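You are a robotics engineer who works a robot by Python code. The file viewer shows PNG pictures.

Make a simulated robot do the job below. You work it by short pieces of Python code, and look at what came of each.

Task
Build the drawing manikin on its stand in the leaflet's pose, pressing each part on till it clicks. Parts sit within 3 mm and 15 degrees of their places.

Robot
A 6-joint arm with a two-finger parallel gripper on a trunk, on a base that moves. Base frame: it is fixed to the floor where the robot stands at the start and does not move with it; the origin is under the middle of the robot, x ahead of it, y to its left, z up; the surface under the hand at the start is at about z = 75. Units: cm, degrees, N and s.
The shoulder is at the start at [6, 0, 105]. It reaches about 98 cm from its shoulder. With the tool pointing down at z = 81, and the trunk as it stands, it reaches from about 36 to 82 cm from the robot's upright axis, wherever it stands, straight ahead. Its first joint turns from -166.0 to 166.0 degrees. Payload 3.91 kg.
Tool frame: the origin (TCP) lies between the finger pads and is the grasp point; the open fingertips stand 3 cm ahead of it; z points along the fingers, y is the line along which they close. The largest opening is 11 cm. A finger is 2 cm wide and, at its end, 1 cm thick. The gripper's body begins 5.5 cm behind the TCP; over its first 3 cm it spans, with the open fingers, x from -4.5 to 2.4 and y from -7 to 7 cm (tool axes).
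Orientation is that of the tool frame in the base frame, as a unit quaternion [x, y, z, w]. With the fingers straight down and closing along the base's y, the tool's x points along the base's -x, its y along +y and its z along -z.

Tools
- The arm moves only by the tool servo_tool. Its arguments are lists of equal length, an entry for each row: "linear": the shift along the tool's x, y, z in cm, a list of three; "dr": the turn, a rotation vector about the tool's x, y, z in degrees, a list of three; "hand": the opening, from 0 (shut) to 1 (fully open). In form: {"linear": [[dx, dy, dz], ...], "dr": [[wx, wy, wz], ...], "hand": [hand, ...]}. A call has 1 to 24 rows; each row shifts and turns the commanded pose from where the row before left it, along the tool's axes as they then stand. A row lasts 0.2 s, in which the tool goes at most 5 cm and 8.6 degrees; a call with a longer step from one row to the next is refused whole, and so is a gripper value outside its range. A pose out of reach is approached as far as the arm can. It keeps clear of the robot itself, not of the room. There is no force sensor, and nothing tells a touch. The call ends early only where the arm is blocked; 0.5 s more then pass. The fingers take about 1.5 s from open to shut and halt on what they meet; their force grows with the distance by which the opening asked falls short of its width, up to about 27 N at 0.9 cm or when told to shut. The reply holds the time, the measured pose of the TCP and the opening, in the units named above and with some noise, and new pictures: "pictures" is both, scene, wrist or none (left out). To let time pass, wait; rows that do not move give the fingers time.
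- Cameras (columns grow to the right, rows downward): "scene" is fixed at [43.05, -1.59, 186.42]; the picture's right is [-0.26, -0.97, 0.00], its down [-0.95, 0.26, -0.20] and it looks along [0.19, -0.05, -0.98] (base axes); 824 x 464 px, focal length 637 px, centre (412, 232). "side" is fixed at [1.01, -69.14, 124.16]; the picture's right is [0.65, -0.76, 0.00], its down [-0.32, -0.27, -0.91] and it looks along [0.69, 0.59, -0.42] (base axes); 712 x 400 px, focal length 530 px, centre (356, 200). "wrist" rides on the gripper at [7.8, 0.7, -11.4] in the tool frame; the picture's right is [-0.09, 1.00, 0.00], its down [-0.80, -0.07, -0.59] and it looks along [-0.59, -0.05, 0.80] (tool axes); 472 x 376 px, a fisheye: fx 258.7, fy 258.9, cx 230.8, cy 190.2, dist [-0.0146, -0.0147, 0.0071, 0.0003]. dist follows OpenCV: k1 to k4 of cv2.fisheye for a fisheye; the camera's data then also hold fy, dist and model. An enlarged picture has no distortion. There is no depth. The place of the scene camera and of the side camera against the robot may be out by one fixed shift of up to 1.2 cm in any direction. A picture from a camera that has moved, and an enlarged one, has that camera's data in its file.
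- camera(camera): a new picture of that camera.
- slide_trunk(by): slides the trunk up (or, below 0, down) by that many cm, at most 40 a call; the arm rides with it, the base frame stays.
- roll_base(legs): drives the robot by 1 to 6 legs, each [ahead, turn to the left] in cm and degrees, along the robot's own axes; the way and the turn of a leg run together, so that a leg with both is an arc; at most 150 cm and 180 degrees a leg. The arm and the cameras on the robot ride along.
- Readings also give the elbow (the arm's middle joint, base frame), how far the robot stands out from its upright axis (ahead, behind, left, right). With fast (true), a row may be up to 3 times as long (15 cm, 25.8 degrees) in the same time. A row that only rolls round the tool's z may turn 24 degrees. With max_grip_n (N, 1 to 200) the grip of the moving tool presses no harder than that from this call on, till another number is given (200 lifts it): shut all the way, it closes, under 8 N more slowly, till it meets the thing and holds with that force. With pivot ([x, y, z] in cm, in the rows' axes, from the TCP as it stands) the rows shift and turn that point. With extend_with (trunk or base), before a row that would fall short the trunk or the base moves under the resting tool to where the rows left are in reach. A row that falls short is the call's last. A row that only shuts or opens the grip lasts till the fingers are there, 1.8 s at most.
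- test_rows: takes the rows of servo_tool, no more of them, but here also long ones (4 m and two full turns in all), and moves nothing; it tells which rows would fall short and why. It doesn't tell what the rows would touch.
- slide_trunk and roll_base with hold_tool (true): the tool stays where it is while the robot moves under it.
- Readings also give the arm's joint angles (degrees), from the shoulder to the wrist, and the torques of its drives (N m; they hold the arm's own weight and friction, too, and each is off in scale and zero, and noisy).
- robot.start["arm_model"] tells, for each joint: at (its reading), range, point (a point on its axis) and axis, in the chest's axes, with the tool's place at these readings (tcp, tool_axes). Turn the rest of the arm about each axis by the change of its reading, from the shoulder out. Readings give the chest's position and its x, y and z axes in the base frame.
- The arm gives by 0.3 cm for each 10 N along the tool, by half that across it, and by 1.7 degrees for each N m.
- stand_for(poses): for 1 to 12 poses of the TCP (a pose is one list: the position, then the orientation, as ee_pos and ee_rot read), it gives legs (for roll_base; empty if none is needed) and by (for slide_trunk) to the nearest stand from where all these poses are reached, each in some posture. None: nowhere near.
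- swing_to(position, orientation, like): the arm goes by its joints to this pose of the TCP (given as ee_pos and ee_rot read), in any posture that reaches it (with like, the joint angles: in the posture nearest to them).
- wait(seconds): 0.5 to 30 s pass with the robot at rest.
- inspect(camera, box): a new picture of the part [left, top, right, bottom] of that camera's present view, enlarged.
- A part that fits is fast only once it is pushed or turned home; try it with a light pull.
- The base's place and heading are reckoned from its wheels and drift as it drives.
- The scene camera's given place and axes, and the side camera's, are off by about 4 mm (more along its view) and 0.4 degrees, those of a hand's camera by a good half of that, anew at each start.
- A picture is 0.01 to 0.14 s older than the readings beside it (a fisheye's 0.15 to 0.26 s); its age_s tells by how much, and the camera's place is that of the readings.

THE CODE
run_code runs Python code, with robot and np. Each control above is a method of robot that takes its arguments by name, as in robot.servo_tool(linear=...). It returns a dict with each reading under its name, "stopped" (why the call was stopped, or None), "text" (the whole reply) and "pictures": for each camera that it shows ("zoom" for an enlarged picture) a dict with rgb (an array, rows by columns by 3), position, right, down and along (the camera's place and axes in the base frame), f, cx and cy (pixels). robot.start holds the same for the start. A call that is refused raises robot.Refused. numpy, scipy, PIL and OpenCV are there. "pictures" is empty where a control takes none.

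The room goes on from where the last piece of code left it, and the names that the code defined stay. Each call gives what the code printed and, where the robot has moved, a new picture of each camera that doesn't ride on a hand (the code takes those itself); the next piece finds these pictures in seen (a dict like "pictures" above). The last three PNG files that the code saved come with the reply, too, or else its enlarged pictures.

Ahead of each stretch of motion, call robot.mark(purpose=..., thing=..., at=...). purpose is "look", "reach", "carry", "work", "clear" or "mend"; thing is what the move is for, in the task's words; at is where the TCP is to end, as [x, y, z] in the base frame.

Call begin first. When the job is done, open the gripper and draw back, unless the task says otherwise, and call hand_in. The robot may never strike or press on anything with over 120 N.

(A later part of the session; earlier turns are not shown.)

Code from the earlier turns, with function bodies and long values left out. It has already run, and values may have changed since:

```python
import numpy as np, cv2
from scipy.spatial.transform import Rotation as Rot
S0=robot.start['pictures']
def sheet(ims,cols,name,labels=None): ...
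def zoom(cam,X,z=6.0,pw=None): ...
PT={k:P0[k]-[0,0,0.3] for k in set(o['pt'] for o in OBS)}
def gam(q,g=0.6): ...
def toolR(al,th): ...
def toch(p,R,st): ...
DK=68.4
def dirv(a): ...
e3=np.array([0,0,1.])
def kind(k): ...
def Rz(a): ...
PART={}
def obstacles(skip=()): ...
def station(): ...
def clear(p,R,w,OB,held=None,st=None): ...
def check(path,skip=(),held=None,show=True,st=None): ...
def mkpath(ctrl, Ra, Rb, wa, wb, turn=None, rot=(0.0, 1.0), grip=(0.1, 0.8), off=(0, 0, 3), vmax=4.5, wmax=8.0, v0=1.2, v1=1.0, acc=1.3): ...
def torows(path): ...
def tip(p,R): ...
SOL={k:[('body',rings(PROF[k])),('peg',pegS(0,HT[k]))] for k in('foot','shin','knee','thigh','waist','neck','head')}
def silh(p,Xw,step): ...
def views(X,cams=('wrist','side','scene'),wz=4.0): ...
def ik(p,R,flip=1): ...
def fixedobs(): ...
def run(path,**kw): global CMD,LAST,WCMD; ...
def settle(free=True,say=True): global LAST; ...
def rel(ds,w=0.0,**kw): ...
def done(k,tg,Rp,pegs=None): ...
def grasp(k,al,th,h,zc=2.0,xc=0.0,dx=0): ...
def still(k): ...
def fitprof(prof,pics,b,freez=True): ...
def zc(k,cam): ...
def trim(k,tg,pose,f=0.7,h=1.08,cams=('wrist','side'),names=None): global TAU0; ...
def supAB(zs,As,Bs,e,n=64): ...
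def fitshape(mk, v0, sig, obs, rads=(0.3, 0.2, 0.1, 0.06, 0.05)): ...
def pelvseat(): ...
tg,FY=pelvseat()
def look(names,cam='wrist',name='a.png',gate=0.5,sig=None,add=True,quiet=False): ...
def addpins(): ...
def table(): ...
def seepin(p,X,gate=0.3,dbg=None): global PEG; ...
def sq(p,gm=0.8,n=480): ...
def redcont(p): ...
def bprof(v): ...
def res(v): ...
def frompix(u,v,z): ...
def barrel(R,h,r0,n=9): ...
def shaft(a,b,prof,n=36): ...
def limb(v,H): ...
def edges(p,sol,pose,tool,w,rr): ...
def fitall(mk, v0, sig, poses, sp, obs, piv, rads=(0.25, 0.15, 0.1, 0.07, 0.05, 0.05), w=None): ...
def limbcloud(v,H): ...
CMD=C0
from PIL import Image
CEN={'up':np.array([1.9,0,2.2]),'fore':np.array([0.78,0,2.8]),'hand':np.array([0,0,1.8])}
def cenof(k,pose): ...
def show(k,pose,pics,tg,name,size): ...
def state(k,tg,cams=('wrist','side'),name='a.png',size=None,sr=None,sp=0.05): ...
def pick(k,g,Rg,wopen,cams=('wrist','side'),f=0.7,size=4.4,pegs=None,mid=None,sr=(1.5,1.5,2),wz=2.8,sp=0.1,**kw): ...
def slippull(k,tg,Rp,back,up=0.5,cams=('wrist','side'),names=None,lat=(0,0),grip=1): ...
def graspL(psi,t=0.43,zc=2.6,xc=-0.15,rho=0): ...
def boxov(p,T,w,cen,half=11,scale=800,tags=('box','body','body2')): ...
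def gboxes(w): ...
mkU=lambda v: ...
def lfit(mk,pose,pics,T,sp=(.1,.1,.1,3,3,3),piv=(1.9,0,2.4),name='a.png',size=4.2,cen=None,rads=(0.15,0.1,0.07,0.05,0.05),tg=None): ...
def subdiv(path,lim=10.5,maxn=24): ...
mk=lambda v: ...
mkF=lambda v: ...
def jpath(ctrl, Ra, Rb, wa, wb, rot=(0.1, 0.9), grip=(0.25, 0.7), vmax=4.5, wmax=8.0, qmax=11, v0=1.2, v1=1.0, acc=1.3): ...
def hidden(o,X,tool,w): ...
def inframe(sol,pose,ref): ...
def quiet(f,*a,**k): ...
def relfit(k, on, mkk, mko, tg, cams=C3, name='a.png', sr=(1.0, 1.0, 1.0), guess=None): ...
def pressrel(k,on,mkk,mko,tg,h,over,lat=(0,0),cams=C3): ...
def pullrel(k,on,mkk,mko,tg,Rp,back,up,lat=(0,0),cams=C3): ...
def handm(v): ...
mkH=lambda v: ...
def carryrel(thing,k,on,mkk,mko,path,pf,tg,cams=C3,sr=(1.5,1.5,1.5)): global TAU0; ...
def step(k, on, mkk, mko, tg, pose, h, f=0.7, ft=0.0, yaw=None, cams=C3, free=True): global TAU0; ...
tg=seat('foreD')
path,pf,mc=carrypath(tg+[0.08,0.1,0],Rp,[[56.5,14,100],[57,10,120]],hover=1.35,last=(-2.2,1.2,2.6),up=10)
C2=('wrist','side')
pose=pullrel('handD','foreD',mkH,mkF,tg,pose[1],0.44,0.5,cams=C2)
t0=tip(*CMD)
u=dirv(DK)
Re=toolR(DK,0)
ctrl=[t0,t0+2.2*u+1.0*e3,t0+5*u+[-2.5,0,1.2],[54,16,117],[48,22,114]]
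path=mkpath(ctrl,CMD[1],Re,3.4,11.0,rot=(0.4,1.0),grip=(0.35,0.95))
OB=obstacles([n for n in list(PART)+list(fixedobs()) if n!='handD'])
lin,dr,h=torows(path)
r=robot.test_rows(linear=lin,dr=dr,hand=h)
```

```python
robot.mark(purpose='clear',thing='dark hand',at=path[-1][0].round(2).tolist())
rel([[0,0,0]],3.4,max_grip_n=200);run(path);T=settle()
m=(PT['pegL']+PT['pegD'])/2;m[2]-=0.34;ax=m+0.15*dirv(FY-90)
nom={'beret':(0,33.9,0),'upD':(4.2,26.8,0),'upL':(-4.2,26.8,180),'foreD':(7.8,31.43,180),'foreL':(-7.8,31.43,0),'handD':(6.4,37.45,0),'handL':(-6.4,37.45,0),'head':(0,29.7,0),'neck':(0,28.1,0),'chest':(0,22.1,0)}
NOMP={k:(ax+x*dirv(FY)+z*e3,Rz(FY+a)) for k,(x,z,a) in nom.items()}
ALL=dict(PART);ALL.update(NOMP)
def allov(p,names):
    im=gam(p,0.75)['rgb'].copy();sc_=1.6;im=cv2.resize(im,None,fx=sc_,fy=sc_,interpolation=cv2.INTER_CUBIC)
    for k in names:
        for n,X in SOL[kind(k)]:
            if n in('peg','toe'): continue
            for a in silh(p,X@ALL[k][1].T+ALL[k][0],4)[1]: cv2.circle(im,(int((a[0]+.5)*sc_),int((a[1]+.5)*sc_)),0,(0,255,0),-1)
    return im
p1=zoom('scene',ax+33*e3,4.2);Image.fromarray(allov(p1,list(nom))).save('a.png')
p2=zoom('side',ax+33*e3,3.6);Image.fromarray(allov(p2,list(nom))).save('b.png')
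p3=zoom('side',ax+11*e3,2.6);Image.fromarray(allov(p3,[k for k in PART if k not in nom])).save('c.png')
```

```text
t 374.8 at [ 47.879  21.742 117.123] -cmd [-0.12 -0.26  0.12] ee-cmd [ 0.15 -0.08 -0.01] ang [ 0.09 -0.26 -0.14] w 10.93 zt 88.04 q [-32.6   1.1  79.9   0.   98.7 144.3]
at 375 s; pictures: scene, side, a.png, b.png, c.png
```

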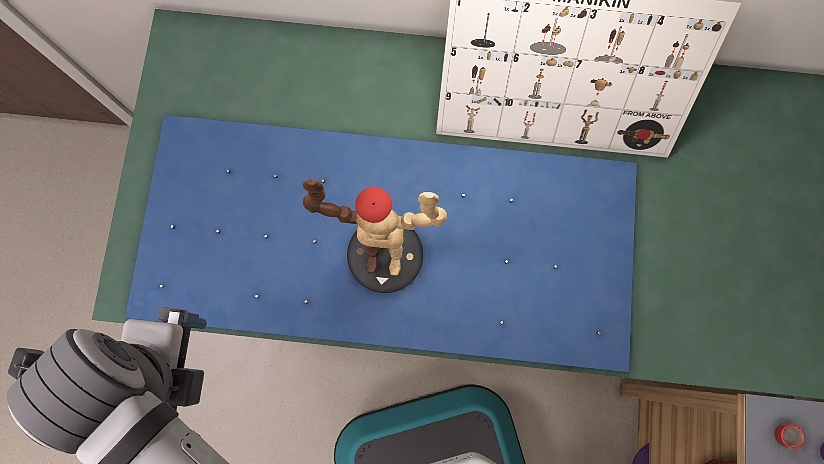

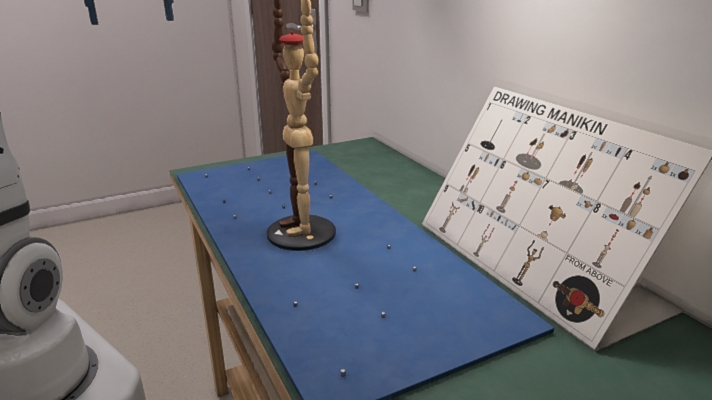

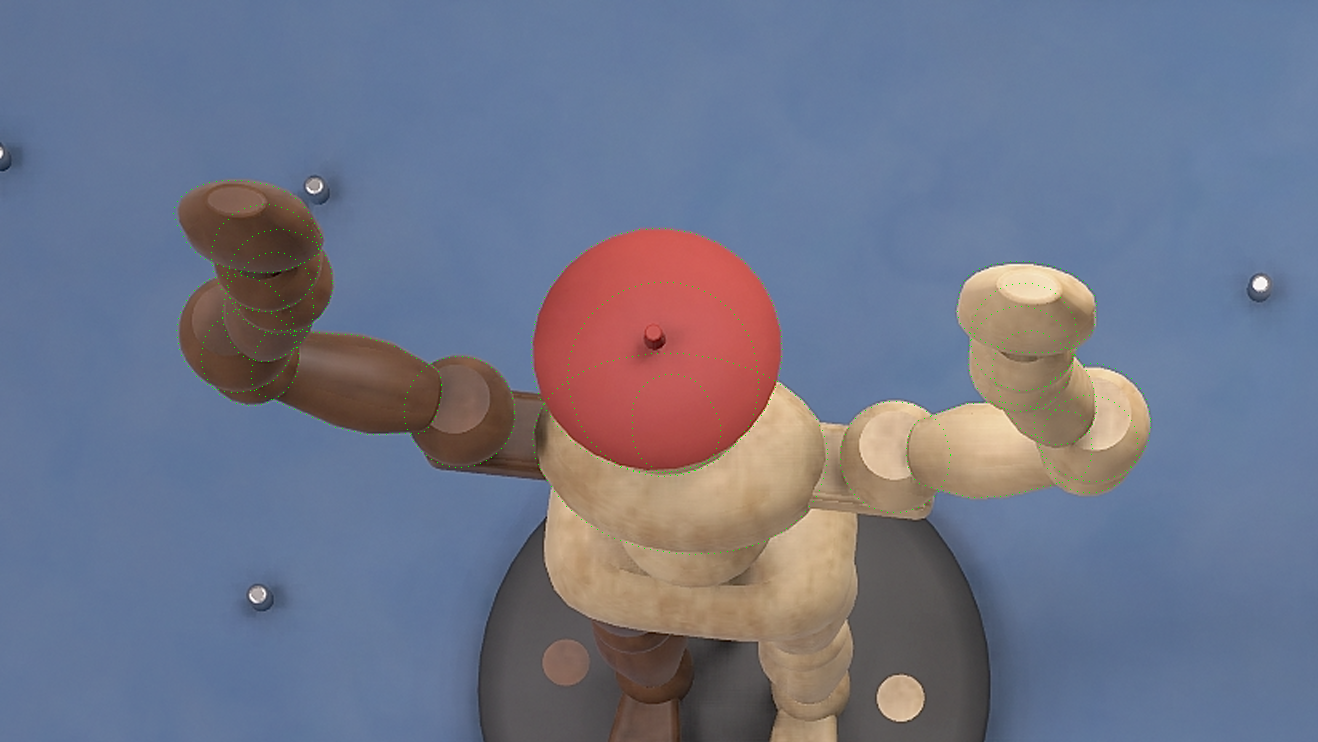

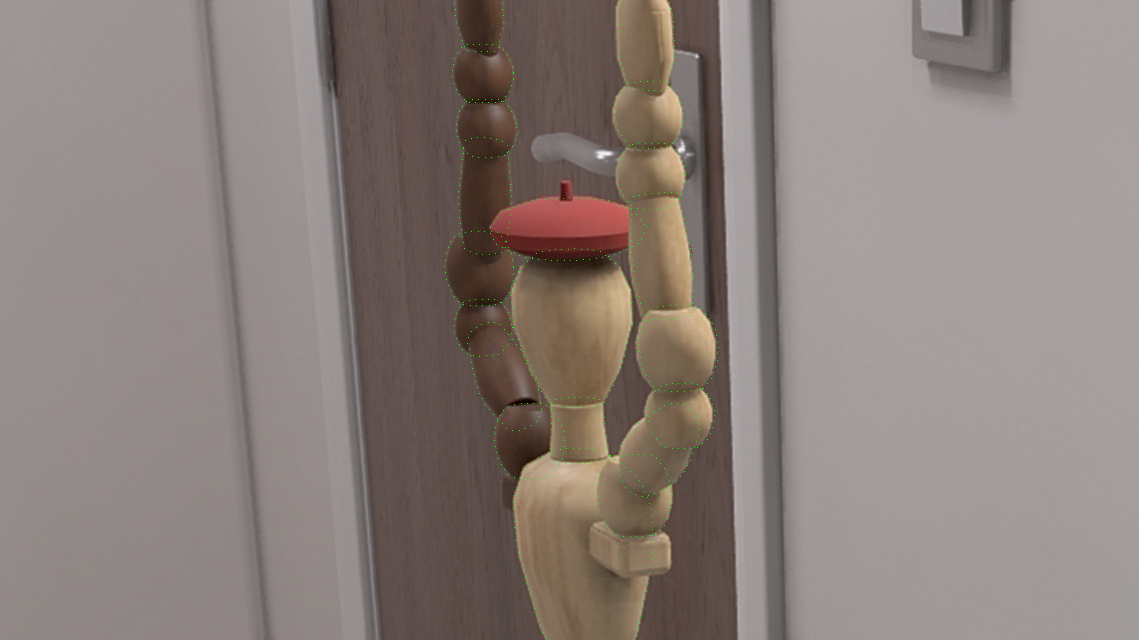

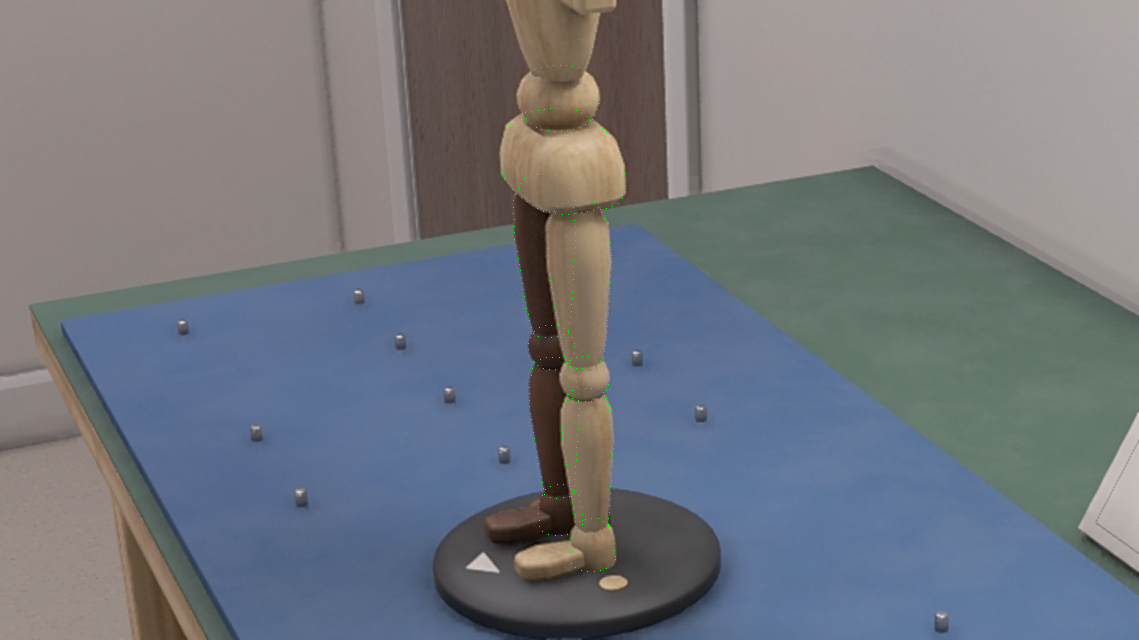

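```python
for k in('beret','upD','upL','foreD','foreL','handD','handL'):
    mk_={'up':mkU,'fore':mkF,'hand':mkH,'beret':lambda v:SOL['beret']}[kind(k)];c=CEN.get(kind(k),np.array([0,0,0.7]));X=NOMP[k][0]+NOMP[k][1]@c
    pics=views(X,('scene','side'));v_,ps=quiet(fitall,mk_,[0.],[1.],[NOMP[k]],[(.2,.2,.2,2,2,0.01 if k=='beret' else 4)],[(p,0,None,0) for p in pics],c,rads=(0.15,0.1,0.07,0.05))
    d=ps[0][0]+ps[0][1]@c-X;print(k,'off mm',(10*d).round(1),'turn deg',np.degrees(Rot.from_matrix(ps[0][1]@NOMP[k][1].T).magnitude()).round(1))
a=robot.inspect(camera='scene',box=[565,95,685,163])['pictures']['zoom']['rgb'];Image.fromarray(cv2.resize(a,None,fx=1.6,fy=1.6,interpolation=cv2.INTER_CUBIC)).save('a.png')
now=robot.camera(camera='scene')['pictures']['scene']['rgb'];Image.fromarray(np.r_[S0['scene']['rgb'],now]).save('b.png')
```

```text
beret off mm [-0.1 -0.3  0.1] turn deg 0.9
upD off mm [ 0.1 -0.3 -0.3] turn deg 0.3
upL off mm [-0.3  0.  -0.1] turn deg 1.0
foreD off mm [ 0.2 -0.5 -0.7] turn deg 0.9
foreL off mm [-0.5  0.1 -0.3] turn deg 0.8
handD off mm [-0.  -0.6 -0.5] turn deg 0.9
handL off mm [-0.5 -0.  -0.5] turn deg 1.4
at 375 s; pictures: a.png, b.png
```

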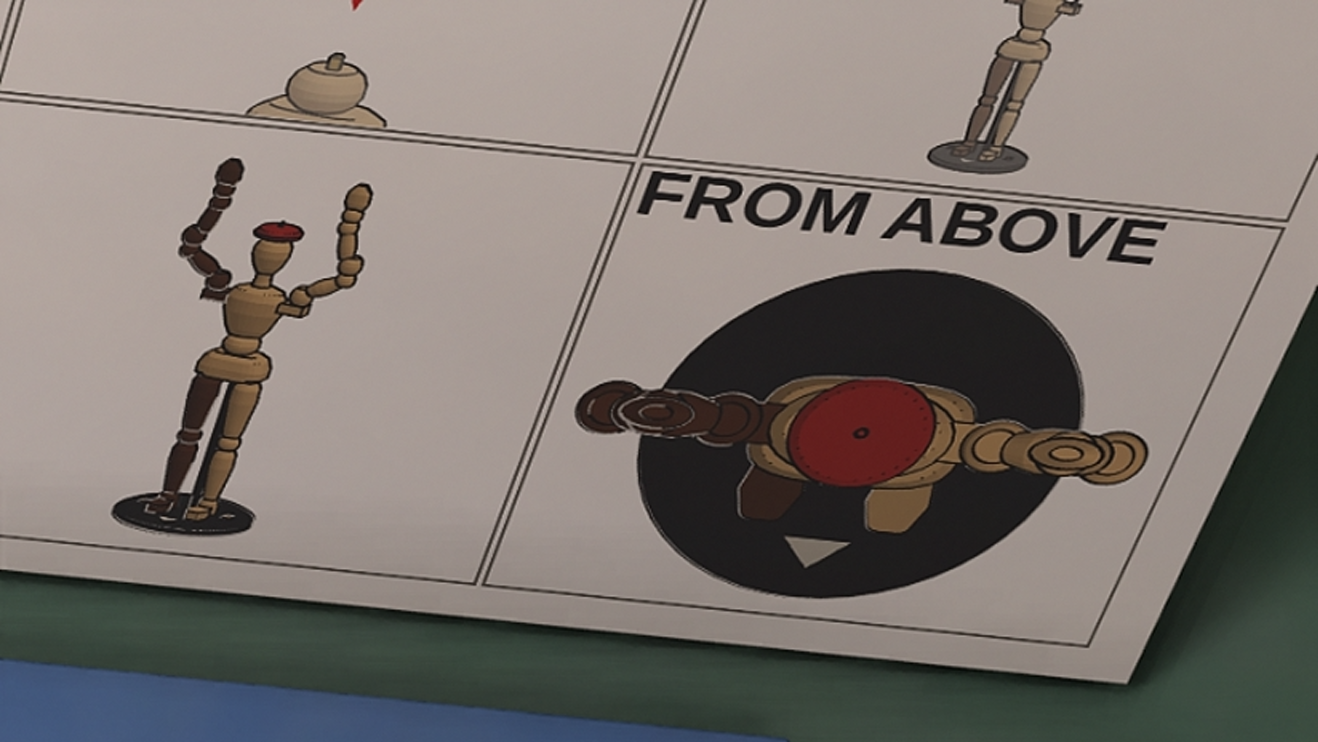

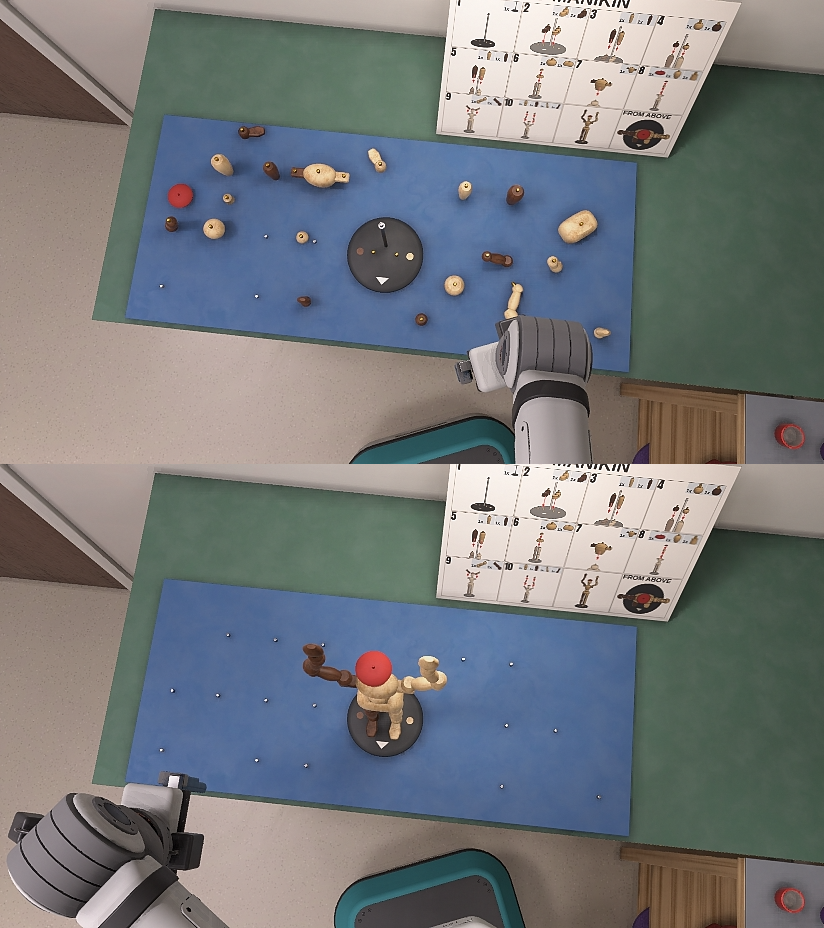

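Request:
hand_in()

```text
Handed in.
```

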